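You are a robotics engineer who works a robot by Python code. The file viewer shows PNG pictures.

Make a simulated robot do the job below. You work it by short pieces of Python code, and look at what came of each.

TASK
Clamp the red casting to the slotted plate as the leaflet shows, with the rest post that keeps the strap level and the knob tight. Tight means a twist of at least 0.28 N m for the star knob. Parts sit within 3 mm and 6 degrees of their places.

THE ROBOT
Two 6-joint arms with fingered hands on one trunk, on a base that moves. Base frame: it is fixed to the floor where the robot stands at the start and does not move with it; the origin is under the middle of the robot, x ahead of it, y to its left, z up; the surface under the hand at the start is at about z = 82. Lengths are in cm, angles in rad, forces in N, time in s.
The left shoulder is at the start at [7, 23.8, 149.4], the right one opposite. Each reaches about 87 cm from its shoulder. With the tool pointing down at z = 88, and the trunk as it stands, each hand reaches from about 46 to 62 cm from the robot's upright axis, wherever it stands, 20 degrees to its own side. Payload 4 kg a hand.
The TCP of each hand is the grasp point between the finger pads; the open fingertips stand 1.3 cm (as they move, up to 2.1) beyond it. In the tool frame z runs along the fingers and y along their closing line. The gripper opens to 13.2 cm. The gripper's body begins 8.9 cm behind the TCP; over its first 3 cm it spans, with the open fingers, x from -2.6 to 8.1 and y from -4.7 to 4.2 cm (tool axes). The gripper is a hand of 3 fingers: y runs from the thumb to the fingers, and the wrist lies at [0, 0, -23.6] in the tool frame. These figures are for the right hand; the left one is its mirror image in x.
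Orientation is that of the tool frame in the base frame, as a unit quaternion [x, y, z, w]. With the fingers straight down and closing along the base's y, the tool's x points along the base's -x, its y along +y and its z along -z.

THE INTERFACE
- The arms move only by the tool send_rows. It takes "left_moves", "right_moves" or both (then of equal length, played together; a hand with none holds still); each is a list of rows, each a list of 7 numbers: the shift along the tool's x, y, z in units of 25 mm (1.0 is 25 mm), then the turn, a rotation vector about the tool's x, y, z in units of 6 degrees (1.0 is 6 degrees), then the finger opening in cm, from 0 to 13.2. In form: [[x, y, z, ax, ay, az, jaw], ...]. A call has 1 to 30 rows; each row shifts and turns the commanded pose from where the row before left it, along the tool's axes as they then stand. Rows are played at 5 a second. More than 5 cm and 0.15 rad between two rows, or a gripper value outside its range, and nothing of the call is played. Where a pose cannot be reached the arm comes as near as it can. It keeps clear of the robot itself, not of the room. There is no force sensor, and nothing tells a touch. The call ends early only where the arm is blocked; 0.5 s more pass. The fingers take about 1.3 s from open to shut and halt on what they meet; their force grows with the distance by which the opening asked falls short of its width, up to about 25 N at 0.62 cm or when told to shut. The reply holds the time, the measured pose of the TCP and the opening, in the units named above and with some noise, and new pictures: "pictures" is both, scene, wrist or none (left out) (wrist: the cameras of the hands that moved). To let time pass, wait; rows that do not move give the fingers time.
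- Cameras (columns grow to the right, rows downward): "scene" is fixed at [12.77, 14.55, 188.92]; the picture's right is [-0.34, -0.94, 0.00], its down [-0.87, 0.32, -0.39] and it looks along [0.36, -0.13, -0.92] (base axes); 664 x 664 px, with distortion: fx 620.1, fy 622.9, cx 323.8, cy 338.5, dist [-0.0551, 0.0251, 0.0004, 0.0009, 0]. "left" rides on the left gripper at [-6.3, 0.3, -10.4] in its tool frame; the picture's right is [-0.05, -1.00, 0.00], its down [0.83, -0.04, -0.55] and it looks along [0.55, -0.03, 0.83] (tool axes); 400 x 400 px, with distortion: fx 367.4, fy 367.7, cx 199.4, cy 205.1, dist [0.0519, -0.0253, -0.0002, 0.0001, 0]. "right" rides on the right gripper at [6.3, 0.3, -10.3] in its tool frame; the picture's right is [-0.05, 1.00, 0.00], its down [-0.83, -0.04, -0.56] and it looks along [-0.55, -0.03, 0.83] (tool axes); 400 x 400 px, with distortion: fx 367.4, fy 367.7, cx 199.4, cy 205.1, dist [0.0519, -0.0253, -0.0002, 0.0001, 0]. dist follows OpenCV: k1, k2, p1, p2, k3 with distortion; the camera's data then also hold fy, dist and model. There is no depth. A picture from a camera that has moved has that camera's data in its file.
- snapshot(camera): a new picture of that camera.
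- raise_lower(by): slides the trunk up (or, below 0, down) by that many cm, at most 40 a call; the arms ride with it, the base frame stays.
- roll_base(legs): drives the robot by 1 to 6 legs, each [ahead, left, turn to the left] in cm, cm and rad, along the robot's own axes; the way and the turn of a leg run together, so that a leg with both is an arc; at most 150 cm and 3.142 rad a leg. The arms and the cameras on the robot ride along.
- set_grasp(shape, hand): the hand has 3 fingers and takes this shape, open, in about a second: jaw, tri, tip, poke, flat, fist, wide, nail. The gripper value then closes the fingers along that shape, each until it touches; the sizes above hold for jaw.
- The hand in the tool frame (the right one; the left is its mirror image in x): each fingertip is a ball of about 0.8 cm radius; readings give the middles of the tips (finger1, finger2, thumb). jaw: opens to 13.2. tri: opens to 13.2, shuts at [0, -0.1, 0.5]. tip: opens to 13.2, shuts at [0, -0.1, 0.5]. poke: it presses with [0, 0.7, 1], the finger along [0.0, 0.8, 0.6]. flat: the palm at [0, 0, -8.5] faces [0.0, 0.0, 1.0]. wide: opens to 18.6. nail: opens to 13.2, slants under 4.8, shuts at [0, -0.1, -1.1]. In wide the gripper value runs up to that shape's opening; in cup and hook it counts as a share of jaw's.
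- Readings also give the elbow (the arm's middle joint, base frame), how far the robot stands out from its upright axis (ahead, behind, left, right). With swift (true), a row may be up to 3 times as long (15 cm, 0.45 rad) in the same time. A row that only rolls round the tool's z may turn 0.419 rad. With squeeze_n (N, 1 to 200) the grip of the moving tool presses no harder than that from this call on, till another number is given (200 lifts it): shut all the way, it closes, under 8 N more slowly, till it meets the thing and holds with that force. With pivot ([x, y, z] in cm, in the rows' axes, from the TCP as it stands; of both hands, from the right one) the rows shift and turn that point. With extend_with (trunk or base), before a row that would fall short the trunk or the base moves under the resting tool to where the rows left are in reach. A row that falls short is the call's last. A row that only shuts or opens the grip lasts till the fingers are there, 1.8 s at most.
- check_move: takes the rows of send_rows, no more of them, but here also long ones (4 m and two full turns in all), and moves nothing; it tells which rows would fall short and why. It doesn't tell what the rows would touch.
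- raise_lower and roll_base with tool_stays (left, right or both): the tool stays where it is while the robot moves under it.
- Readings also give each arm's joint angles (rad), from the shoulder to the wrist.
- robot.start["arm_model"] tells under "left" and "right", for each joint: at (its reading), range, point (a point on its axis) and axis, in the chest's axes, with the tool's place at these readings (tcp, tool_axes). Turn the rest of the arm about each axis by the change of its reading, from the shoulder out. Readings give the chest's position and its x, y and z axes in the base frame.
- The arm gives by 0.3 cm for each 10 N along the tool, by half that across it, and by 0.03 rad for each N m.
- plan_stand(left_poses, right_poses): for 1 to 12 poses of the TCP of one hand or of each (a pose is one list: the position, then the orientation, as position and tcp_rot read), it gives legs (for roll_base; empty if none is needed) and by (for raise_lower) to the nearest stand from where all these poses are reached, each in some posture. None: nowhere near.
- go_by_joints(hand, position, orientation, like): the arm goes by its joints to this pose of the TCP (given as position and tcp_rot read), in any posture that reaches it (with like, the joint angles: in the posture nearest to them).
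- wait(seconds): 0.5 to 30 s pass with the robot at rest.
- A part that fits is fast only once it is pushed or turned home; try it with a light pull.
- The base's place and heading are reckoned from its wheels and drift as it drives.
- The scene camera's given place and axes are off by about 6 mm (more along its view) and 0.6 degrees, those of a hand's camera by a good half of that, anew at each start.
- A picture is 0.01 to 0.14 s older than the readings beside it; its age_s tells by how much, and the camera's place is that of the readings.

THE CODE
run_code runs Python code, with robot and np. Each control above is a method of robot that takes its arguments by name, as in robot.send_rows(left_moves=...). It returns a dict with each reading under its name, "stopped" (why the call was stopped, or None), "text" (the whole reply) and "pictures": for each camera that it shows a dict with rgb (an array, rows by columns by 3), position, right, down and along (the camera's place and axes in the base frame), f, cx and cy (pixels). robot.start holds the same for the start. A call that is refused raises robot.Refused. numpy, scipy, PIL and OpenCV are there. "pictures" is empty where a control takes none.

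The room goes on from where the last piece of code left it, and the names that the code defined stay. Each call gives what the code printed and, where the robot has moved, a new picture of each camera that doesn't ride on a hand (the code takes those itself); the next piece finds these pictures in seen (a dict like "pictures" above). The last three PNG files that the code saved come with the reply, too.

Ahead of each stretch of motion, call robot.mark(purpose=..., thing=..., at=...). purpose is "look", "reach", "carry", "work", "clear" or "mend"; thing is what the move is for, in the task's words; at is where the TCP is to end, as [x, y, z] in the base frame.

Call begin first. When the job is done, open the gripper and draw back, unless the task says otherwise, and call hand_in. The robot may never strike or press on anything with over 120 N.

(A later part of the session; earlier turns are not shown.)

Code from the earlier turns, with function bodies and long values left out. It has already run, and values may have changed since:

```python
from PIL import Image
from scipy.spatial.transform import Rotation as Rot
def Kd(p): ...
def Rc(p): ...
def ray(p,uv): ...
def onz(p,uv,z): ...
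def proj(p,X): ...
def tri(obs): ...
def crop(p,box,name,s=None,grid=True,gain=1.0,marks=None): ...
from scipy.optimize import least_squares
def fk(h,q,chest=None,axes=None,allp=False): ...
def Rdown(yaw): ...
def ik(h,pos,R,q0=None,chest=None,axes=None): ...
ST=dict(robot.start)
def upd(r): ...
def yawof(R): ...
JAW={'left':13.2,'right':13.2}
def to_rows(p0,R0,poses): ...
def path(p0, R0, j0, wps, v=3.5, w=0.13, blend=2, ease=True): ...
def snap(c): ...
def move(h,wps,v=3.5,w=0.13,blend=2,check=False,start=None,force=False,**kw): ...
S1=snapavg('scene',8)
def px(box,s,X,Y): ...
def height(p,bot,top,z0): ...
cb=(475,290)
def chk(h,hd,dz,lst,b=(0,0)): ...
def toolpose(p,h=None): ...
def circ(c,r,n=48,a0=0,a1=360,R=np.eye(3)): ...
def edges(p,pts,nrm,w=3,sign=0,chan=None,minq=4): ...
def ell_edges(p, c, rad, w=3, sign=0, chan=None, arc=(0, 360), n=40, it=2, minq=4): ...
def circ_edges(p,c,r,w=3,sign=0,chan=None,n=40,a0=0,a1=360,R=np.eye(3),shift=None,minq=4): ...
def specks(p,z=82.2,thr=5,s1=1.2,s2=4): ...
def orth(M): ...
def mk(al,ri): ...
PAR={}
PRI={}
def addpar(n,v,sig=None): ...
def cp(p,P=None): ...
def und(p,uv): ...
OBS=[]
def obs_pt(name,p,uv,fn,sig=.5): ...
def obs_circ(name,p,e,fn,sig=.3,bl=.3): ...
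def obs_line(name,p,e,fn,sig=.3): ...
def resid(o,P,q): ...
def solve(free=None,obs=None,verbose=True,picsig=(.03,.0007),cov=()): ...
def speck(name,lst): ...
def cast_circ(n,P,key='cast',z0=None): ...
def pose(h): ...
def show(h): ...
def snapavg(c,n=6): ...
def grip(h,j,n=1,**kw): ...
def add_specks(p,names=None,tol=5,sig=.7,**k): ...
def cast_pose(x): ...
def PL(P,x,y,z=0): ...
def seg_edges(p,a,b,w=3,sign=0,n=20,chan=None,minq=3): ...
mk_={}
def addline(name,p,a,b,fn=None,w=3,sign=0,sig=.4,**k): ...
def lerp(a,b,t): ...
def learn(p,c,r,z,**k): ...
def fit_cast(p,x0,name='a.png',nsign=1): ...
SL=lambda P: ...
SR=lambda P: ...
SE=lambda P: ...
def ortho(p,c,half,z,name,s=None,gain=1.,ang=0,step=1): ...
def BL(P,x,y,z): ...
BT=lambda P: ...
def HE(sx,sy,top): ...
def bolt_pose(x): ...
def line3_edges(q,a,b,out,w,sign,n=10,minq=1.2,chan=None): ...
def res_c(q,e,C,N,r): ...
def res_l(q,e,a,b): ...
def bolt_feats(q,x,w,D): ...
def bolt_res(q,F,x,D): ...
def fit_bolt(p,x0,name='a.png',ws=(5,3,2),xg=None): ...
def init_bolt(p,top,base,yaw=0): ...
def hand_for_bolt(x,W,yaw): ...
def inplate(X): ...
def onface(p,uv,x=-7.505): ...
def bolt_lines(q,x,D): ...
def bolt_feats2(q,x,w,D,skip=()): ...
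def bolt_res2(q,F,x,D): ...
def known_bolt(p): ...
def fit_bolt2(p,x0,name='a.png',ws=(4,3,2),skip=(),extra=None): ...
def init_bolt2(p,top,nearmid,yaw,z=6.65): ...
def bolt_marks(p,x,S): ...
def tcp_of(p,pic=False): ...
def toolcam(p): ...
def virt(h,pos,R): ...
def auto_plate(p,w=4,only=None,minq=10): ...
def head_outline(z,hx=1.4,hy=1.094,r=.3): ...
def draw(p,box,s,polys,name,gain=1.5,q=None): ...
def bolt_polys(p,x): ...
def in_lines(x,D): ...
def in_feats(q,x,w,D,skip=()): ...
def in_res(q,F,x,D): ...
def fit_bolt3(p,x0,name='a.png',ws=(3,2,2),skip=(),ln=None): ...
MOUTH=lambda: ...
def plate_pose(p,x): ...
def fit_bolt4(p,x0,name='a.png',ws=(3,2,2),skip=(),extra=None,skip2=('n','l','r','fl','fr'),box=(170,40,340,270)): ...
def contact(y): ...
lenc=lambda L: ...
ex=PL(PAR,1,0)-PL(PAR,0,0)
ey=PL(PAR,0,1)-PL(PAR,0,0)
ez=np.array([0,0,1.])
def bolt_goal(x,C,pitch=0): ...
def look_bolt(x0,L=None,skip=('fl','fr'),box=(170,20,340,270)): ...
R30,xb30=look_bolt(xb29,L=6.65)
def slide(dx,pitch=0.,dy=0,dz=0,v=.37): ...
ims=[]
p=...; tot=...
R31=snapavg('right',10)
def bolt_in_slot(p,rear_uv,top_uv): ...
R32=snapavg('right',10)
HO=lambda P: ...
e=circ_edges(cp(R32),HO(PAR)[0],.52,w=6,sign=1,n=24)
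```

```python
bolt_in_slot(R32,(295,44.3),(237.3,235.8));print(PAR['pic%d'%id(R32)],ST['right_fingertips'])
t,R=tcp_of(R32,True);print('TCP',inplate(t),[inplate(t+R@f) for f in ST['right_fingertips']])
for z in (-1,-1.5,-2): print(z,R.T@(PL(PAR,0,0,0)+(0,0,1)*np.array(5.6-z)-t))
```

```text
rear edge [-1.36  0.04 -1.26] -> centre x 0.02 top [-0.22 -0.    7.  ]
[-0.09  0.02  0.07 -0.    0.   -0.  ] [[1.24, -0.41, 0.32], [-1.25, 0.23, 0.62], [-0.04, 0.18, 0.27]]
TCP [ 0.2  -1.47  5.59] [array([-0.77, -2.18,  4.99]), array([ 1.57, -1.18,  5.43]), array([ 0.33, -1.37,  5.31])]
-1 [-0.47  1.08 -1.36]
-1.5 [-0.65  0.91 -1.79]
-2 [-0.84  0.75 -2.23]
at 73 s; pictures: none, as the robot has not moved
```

```python
slide(.25,0,v=.15)
R33=snapavg('right',8);crop(R33,(265,10,335,90),'c.png',s=10,gain=4)
robot.mark(purpose='clear',thing='T-bolt',at=[41.2,-10.2,94.5])
t,R=pose('right')
r=move('right',[(t+1.0*ez-.05*ey,R,0,.35),(t+1.8*ez-.15*ey,R,0,.4)],blend=1,start=(t,R))
R34=snapavg('right',4);print(ST['right_fingertips']);crop(R34,(150,0,400,300),'b.png',s=4,gain=1.4)
q=cp(S1)
for bot,top in [((313,395),(360,318)),((645,337),(738,205)),((977,280),(1058,172))]:
    print('post',*height(q,px(cb,12,*bot),px(cb,12,*top),83.7))
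```

```text
right [ 41.6  -10.05  90.97] yaw -5.7 z-axis [0.355, -0.337, -0.872] read [41.32, -9.95, 90.97] grip 0.0 q [-0.192, 0.026, 0.0, 1.799, -0.449, -1.407, -1.105] t 74.0
lag -0.19 head if rigid [ 0.51  0.04 -1.81]
right [ 41.54 -10.14  92.8 ] yaw -5.8 z-axis [0.364, -0.332, -0.87] read [41.43, -10.04, 92.81] grip 0.0 q [-0.204, 0.031, 0.0, 1.864, -0.442, -1.445, -1.124] t 75.6
[[1.22, -0.2, 0.27], [-1.21, 0.31, 0.42], [0.03, 0.11, 0.18]]
post [ 47.   -33.48  83.7 ] 2.8099428781522833 [0.08 0.05]
post [ 46.09 -38.9   83.7 ] 4.708820460994072 [0.05 0.04]
post [ 45.16 -44.37  83.7 ] 3.7707083642966595 [0.24 0.19]
at 76 s; pictures: scene, c.png, b.png
```

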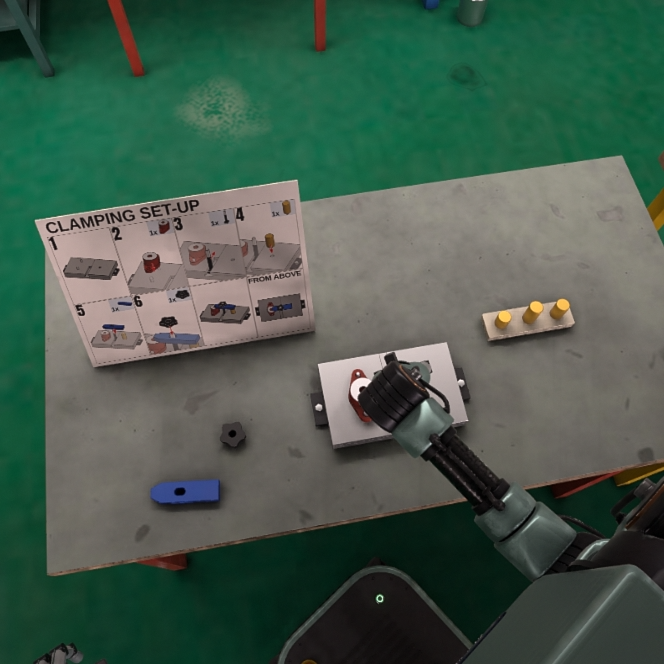

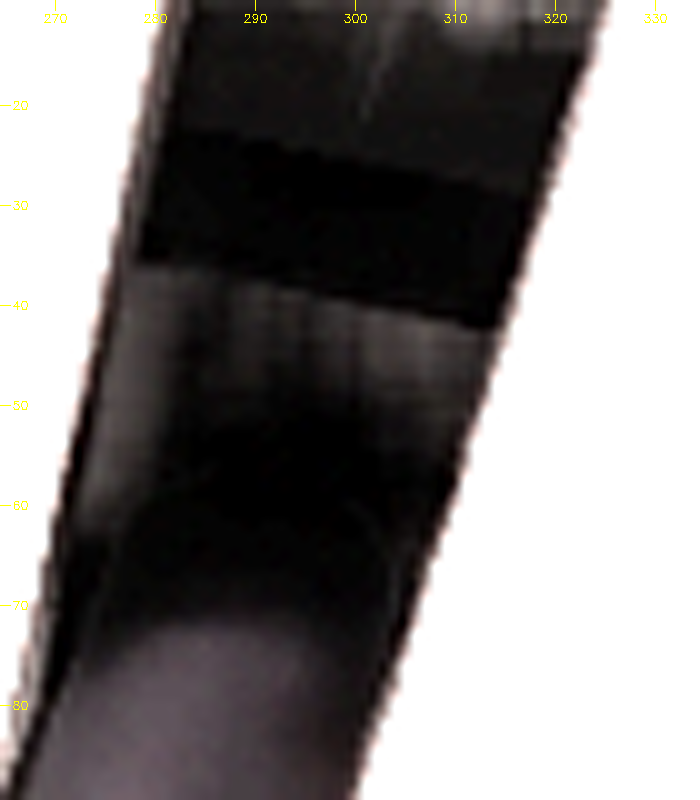

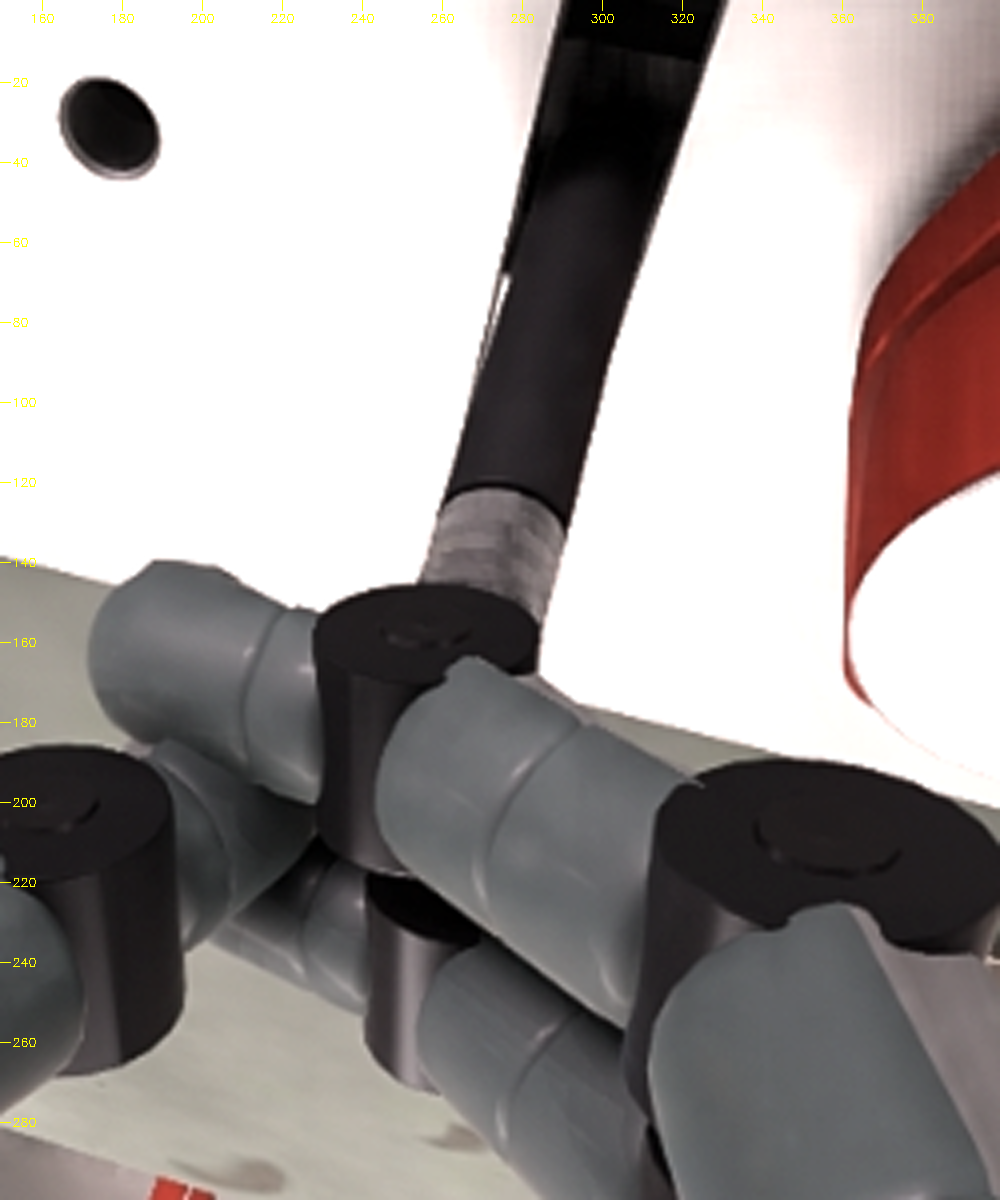

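```python
robot.mark(purpose='reach',thing='rest post of the casting\'s height',at=[45.2,-44.4,86.5])
t,R=pose('right'); from scipy.spatial.transform import Slerp
Rg=Rdown(50); sl=Slerp([0,1],Rot.from_matrix([R,Rg]))
print(ik('right',np.array([45.2,-44.4,86.5]),Rg,q0=[0,.8,0,1,1,-1.1,-2.4],chest=ST['chest position'],axes=np.array(ST['chest axes']).T))
r=move('right',[(t+2*ez-.4*ey,R,0,1.),(t+2.6*ez-7*ey,sl(.25).as_matrix(),1.5),((45.2,-44.2,93),Rg,4.4)],v=4,squeeze_n=12)
R35=snapavg('right',6);S35=snapavg('scene',8)
crop(R35,(0,0,400,400),'a.png',s=3)
crop(S35,(335,345,445,435),'b.png',s=10,marks=proj(cp(S35),[PL(PAR,0,0,7),PL(PAR,0,5.4,3.95)]))
```

```text
(array([ 0.06,  0.88,  0.  ,  0.72,  1.03, -1.12, -2.75]), np.float64(2.405601082612059e-13))
right [ 45.1  -44.37  93.06] yaw 49.7 z-axis [-0.002, -0.006, -1.0] read [45.13, -44.27, 92.94] grip 4.32 q [-0.237, 1.1, 0.0, 1.086, 1.248, -1.145, -2.513] t 79.8
at 80 s; pictures: scene, a.png, b.png
```

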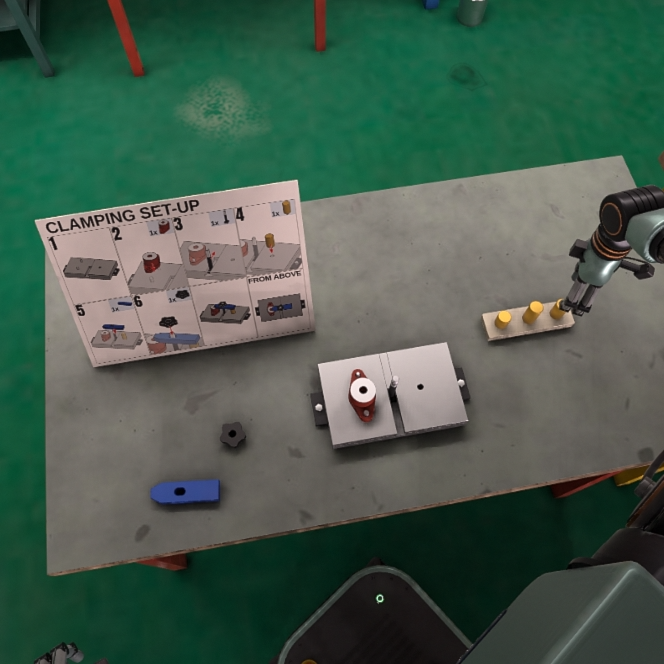

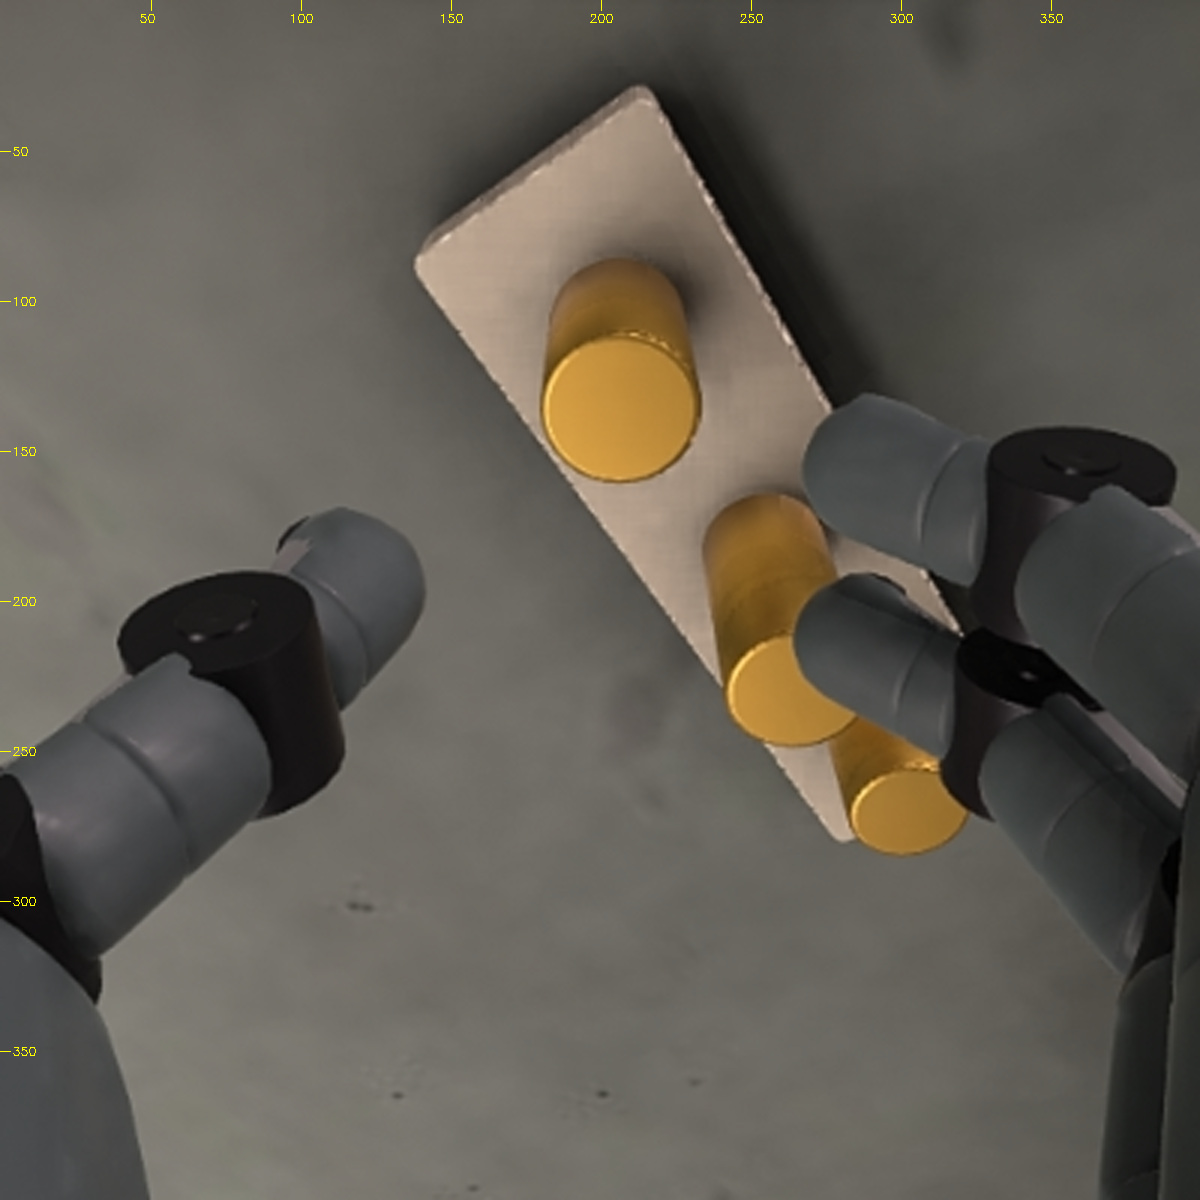

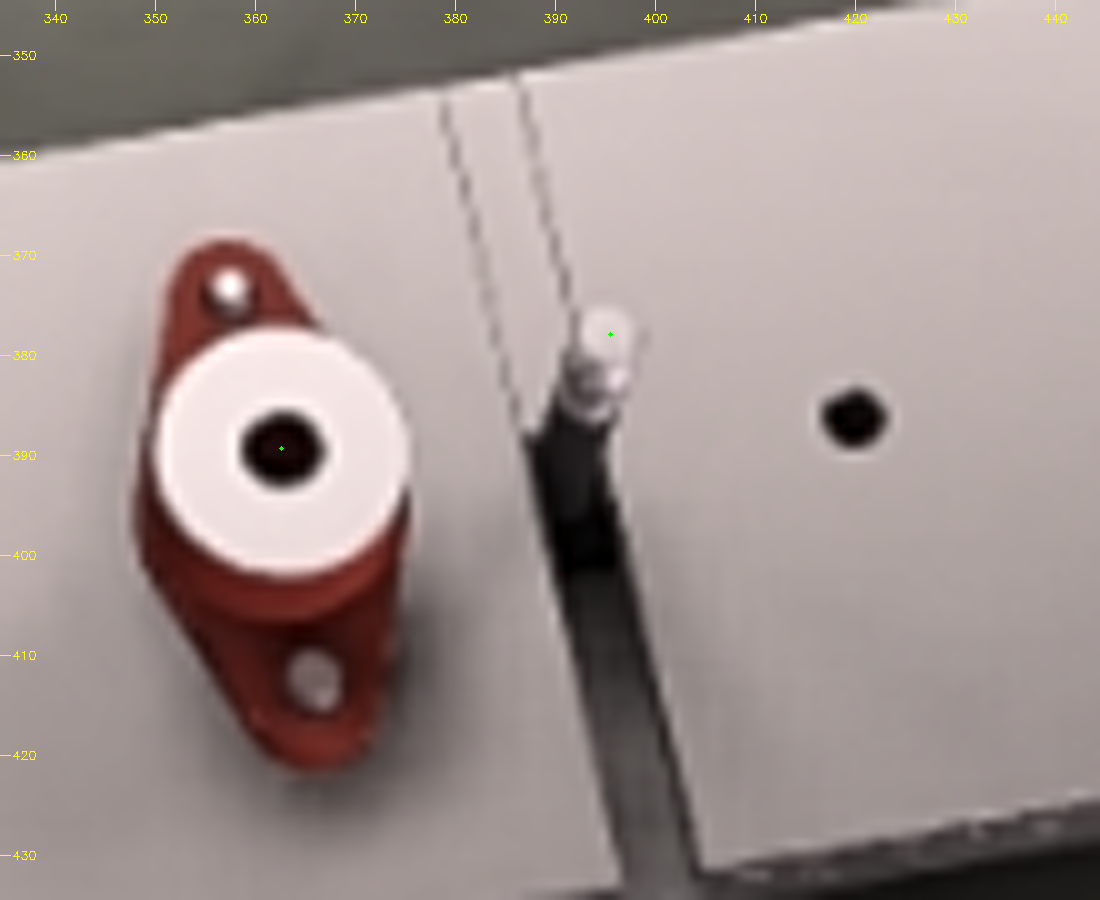

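```python
addpar('rack',[83.7,1.1,1.1]); YEL=(.5,.3,-.8)
PT=lambda i:(lambda P:(np.r_[P['post%d'%i][:2],P['rack'][0]+P['post%d'%i][2]],P['rack'][1]))
PB=lambda i:(lambda P:(np.r_[P['post%d'%i][:2],P['rack'][0]],P['rack'][2]))
addpar('post1',[47,-33.5,2.9]);addpar('post2',[46.1,-38.9,4.8]);addpar('post3',[45.16,-44.37,3.85])
q=cp(R35);ms=[];R35x=np.radians(50)
Rz=Rot.from_euler('z',50,degrees=True).as_matrix()
for i,sh,arc in [(3,(206.8,135.5),(0,360)),(2,(264.5,230),(-100,10)),(1,(302.5,270),(-100,60))]:
    e=circ_edges(q,*PT(i)(PAR),w=3,sign=-1,chan=(1,0,0),shift=sh,R=Rz,a0=arc[0],a1=arc[1],minq=3);obs_circ('pt%d'%i,R35,e,PT(i),sig=.5);ms.append(e)
for i,sh,arc in [(3,(205.5,108),(115,245)),(2,(255,183),(150,250))]:
    e=circ_edges(q,*PB(i)(PAR),w=4,sign=-1,chan=YEL,shift=sh,R=Rz,a0=arc[0],a1=arc[1],minq=2,n=20);obs_circ('pb%d'%i,R35,e,PB(i),sig=.5);ms.append(e)
ms2=[]
for i,top,bot in [(1,(360,318),(313,395)),(2,(738,205),(645,337)),(3,(1058,172),(977,280))]:
    e=circ_edges(cp(S1),*PT(i)(PAR),w=2,sign=-1,chan=(1,0,0),shift=px(cb,12,*top),n=24);obs_circ('pt%d'%i,S1,e,PT(i));ms2.append(e)
    e=circ_edges(cp(S1),*PB(i)(PAR),w=2,sign=-1,chan=YEL,shift=px(cb,12,*bot),n=12,a0=60,a1=190,minq=2);obs_circ('pb%d'%i,S1,e,PB(i),sig=.5);ms2.append(e)
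add_specks(R35,thr=2.5,tol=7)
solve(cov=['rack','post1','post2','post3','ztab','top','ses3'])
crop(R35,(160,70,340,300),'a.png',s=5,marks=np.vstack(ms));crop(S1,(475,290,585,350),'b.png',s=10,marks=np.vstack(ms2))
```

```text
s1 [1.6 0.9]; s2 [-1.3  0.5]; 
chi2 188.21816361473407 3197
  res s11 right [16] 0.84
  res pt3 right [57] 0.71
  res s1 right [57] 0.75
rack [83.983, 1.169, 1.24] +- [0.12, 0.013, 0.035]
post1 [46.956, -33.354, 2.773] +- [0.04, 0.039, 0.094]
post2 [46.001, -38.787, 4.75] +- [0.042, 0.039, 0.089]
post3 [45.064, -44.211, 3.75] +- [0.044, 0.039, 0.103]
ztab [82.301] +- [0.083]
top [63.78, -21.393, 86.272, 2.18, 0.695] +- [0.023, 0.022, 0.087, 0.009, 0.008]
ses3 [0.2262, -0.0894, -0.0004] +- [0.032, 0.05, 0.001]
at 80 s; pictures: a.png, b.png
```

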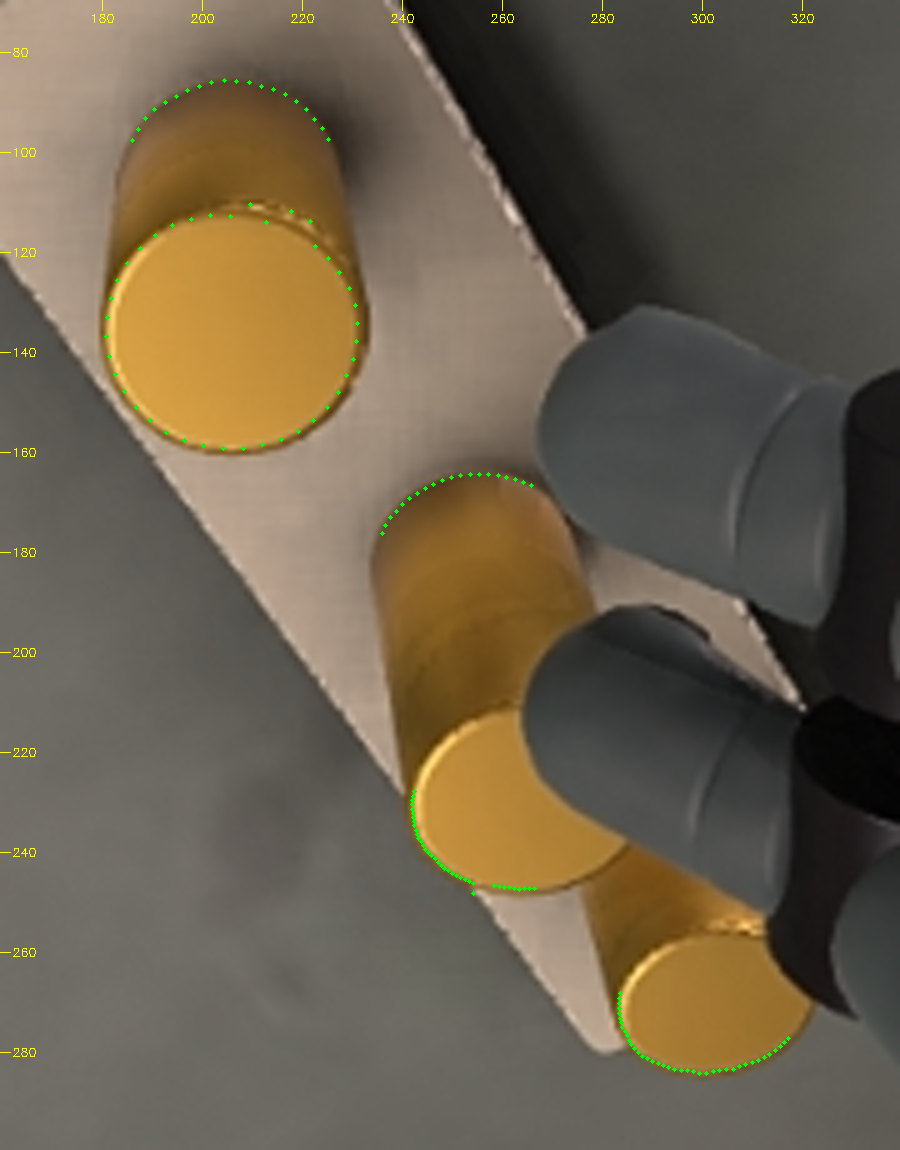

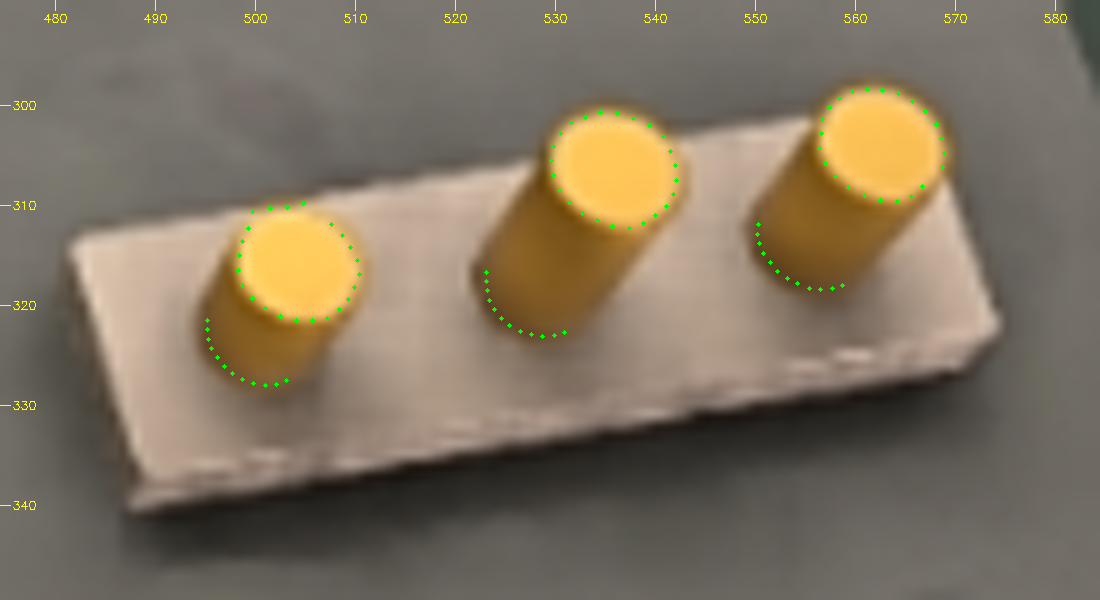

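```python
Rt=Rdown(50); tg=np.r_[PAR['post3'][:2],86.6]-Rt@np.array([0,.2,0])
r=move('right',[(tg+[0,0,2.5],Rt,4.2,1.8),(tg,Rt,3.6,1.3)],start=tcp_of(R35,True))
R36=snapavg('right',6)
q=cp(R36);e1=circ_edges(q,*PT(3)(PAR),w=5,sign=-1,chan=(1,0,0),minq=3);e2=circ_edges(q,*PB(3)(PAR),w=4,sign=-1,chan=YEL,R=Rz,a0=115,a1=245,minq=2,n=20)
obs_circ('pt3',R36,e1,PT(3),sig=.6);obs_circ('pb3',R36,e2,PB(3),sig=.6);solve(cov=['rack','post3'])
t,R=tcp_of(R36,True);print('post top in tool',R.T@(PT(3)(PAR)[0]-t))
crop(R36,(100,80,320,300),'a.png',s=5,marks=np.vstack([e1,e2]))
```

```text
right [ 45.29 -44.22  86.9 ] yaw 50.1 z-axis [-0.0, 0.004, -1.0] read [45.15, -44.15, 86.64] grip 3.76 q [0.003, 0.901, 0.0, 0.792, 1.058, -1.122, -2.71] t 81.4
chi2 200.4080224781688 3257
  res s11 right [16] 0.86
  res pt3 right [57] 0.7
  res s1 right [57] 0.73
rack [83.942, 1.154, 1.243] +- [0.104, 0.01, 0.026]
post3 [45.063, -44.226, 3.807] +- [0.043, 0.037, 0.074]
post top in tool [ 0.15  0.13 -0.86]
at 81 s; pictures: scene, a.png
```

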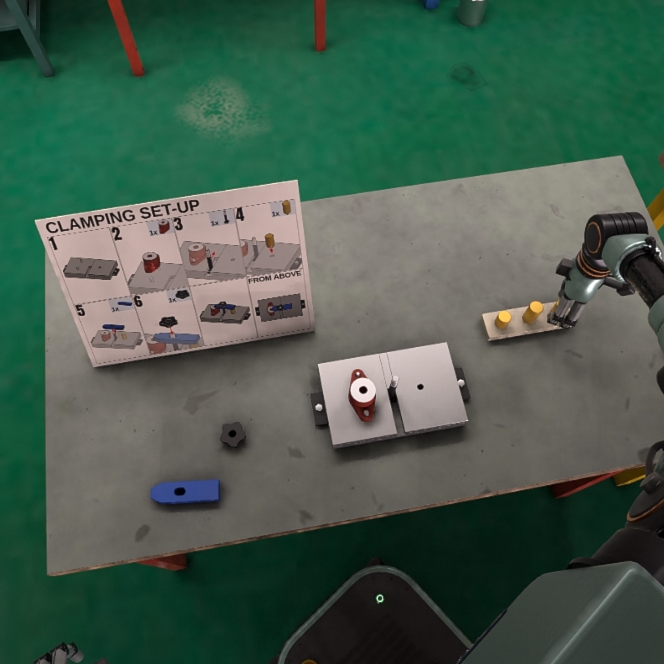

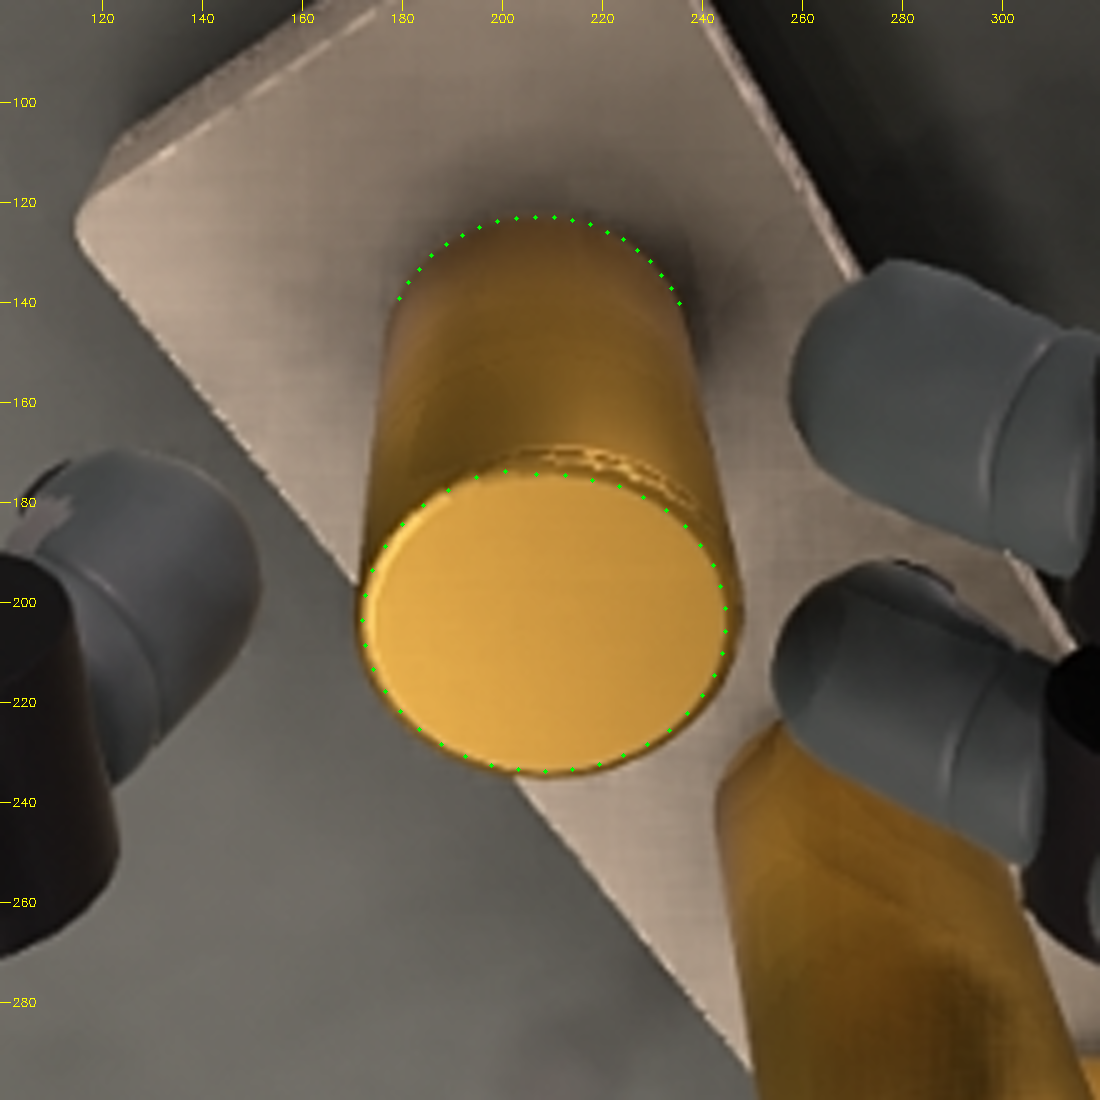

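```python
r=upd(robot.send_rows(right_moves=[[.1/2.5,-.05/2.5,.25/2.5,0,0,0,3.2],[.05/2.5,-.02/2.5,.2/2.5,0,0,0,2.8],[0,0,0,0,0,0,1.6]],squeeze_n=12));JAW['right']=1.6;show('right');print(ST['right_fingertips'])
R37=snapavg('right',6)
def post_pose(x): return np.array(x[:3]),Rot.from_rotvec([x[3],x[4],0]).as_matrix()@np.diag([-1.,1,-1])
PD=dict(rt=PAR['rack'][1],rb=PAR['rack'][2],H=PAR['post3'][2])
def fit_post(p,x0,name='a.png',ws=(6,4,3),xg=None):
    q=toolcam(p);x=np.array(x0,float)
    for w in ws:
        c,R=post_pose(x)
        e1=np.vstack([circ_edges(q,c,PD['rt'],w=w,sign=-1,chan=(1,0,0),R=R,n=18,a0=a,a1=b,minq=3) for a,b in[(-70,50),(140,290)]])
        e2=circ_edges(q,c-R[:,2]*PD['H'],PD['rb'],w=w,sign=-1,chan=YEL,R=R,a0=125,a1=245,minq=2,n=24)
        def f(y):
            c,R=post_pose(y);g=c+R[:,2]*((.35-c[2])/R[2,2])
            return np.r_[res_c(q,e1,c,R[:,2],PD['rt']+y[5])/.6,res_c(q,e2,c-R[:,2]*PD['H'],R[:,2],PD['rb']+y[6])/.4,y[5:]/.003,0 if xg is None else (g[0]-xg)/.005]
        s=least_squares(f,np.r_[x,0,0],loss='soft_l1');x=s.x[:5]
    c,R=post_pose(x);t,Rt=tcp_of(p,True)
    if name: crop(p,(100,60,320,280),name,s=5,marks=np.vstack([e1,e2]))
    print('top',c,'tilt',np.degrees(x[3:]),'grip',c+R[:,2]*((.35-c[2])/R[2,2]),'| plate: top',inplate(t+Rt@c),'stub',inplate(t+Rt@(c-R[:,2]*5)));return x
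fit_post(R36,[.15,.13,-.86,0,0],None)
xp37=fit_post(R37,[0,.2,-1.3,0,0],'a.png')
robot.mark(purpose='carry',thing='rest post',at=[40.2,-13.6,88])
t,R=pose('right')
r=move('right',[(t+[0,0,2.2],R,1.6,.6)],blend=1,start=(t,R))
R38=snapavg('right',6);print(ST['right_fingertips']);xp38=fit_post(R38,xp37,'b.png')
```

```text
right [ 45.22 -44.45  86.32] yaw 50.2 z-axis [-0.002, 0.001, -1.0] read [45.07, -44.43, 86.21] grip 2.04 q [0.023, 0.89, 0.0, 0.757, 1.047, -1.114, -2.733] t 83.0
[[1.22, 1.62, 0.39], [-1.21, 1.69, 0.48], [-0.03, -1.65, 0.32]]
top [ 0.09  0.11 -0.78] tilt [-0.59  0.89] grip [0.11 0.12 0.35] | plate: top [ 10.08 -34.45   2.32] stub [  9.99 -34.47  -2.68]
top [-0.1   0.17 -1.36] tilt [-0.33  0.8 ] grip [-0.08  0.18  0.35] | plate: top [ 10.14 -34.51   2.32] stub [ 10.07 -34.55  -2.68]
right [ 45.14 -44.44  88.45] yaw 50.2 z-axis [-0.002, 0.002, -1.0] read [45.01, -44.37, 88.45] grip 1.96 q [-0.066, 0.951, 0.0, 0.883, 1.108, -1.138, -2.658] t 84.3
[[1.22, 1.62, 0.39], [-1.17, 1.61, 0.48], [-0.03, -1.65, 0.32]]
top [-0.12  0.16 -1.33] tilt [-0.03  1.37] grip [-0.08  0.16  0.35] | plate: top [ 10.08 -34.5    4.42] stub [ 10.01 -34.6   -0.58]
at 84 s; pictures: scene, a.png, b.png
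```

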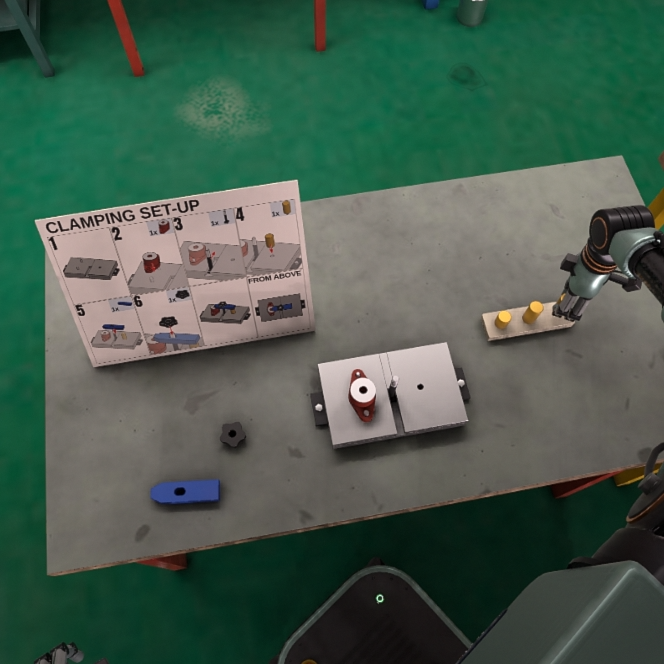

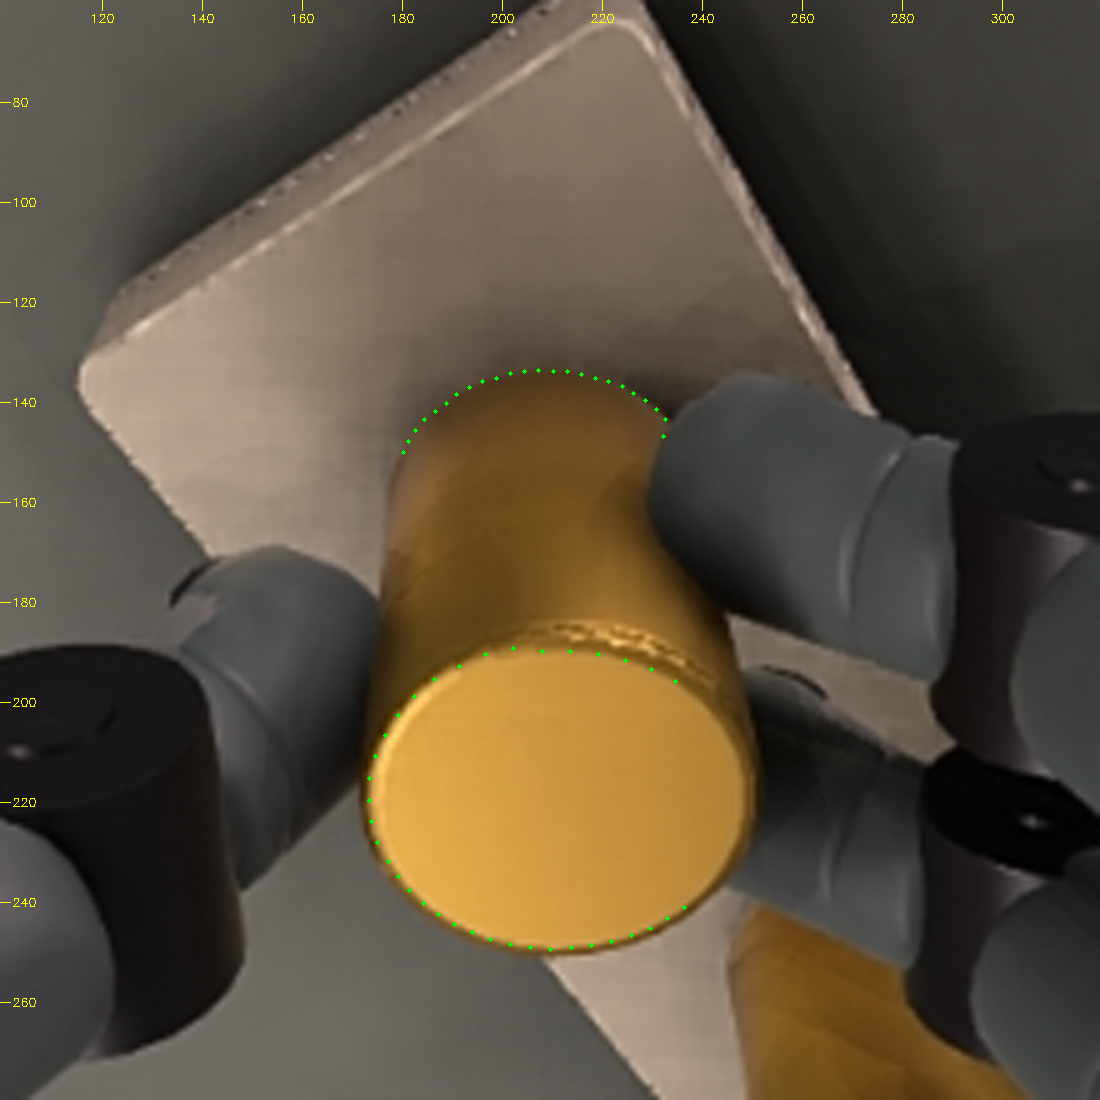

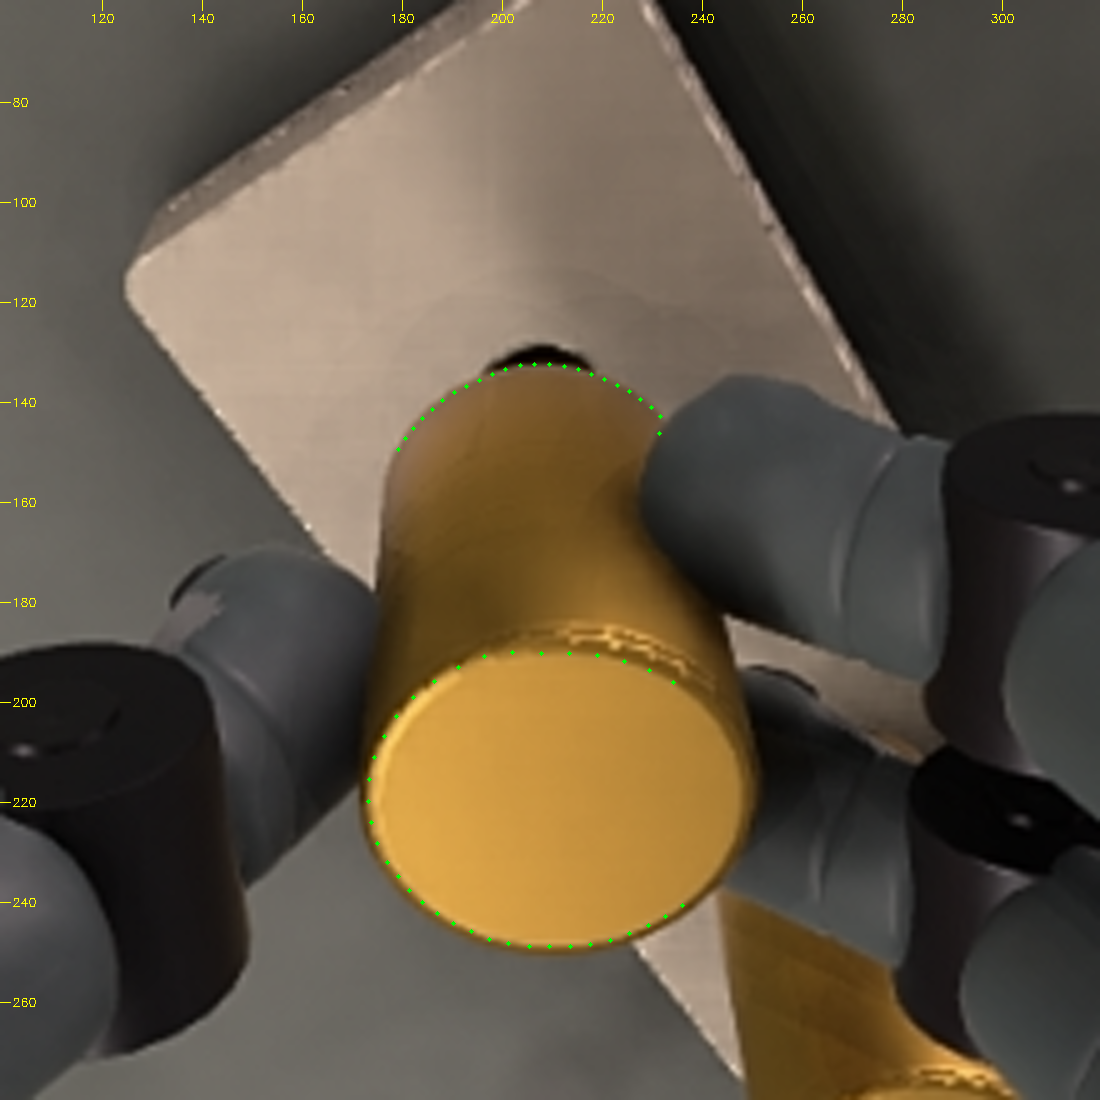

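```python
def post_goal(x,S,yaw=50):  # S: world point for the centre of the post's underside (4 cm below its top)
    c,Rp=post_pose(x); R=Rot.from_euler('z',yaw,degrees=True).as_matrix()@Rp.T; return np.array(S)-R@(c-Rp[:,2]*3.97),R
xp=xp38.copy();xp[3:]-=np.radians([-.4,.8])   # bias of this fit, seen while the post stood in the rack
HW=PL(PAR,*PAR['hole'][:2]);pg,Rg=post_goal(xp,HW+[0,0,3.2])
t,R=pose('right')
r=move('right',[(t+[-.8,0,3.2],R,1.6,2),((42,-38,94),Rg,1.6),((40.3,-20,93.5),Rg,1.6),(pg,Rg,1.6,2.5)],v=3.5,start=(t,R))
R39=snapavg('right',6);S39=snapavg('scene',6);print(ST['right_fingertips'])
auto_plate(R39,w=5)
crop(R39,(0,0,400,400),'a.png',s=3,marks=np.vstack(mk_[id(R39)]+[proj(cp(R39),circ(HW,.56,20))]))
xp39=fit_post(R39,xp38,'b.png')
```

```text
right [ 40.33 -13.84  91.35] yaw 50.2 z-axis [-0.001, 0.016, -1.0] read [40.17, -13.7, 91.24] grip 1.97 q [-0.147, 0.513, 0.0, 1.747, 0.518, -1.571, -1.965] t 88.2
[[1.2, 1.53, 0.47], [-1.17, 1.61, 0.48], [-0.03, -1.65, 0.32]]
far 37 1.28; near 31 3.33; left 12 0.18; right 40 1.47; SL 19 1.84; SR 19 1.25; 
top [-0.1   0.16 -1.3 ] tilt [0.31 1.15] grip [-0.06  0.15  0.35] | plate: top [ 0.04 -5.23  7.29] stub [-0.   -5.26  2.29]
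at 88 s; pictures: scene, a.png, b.png
```

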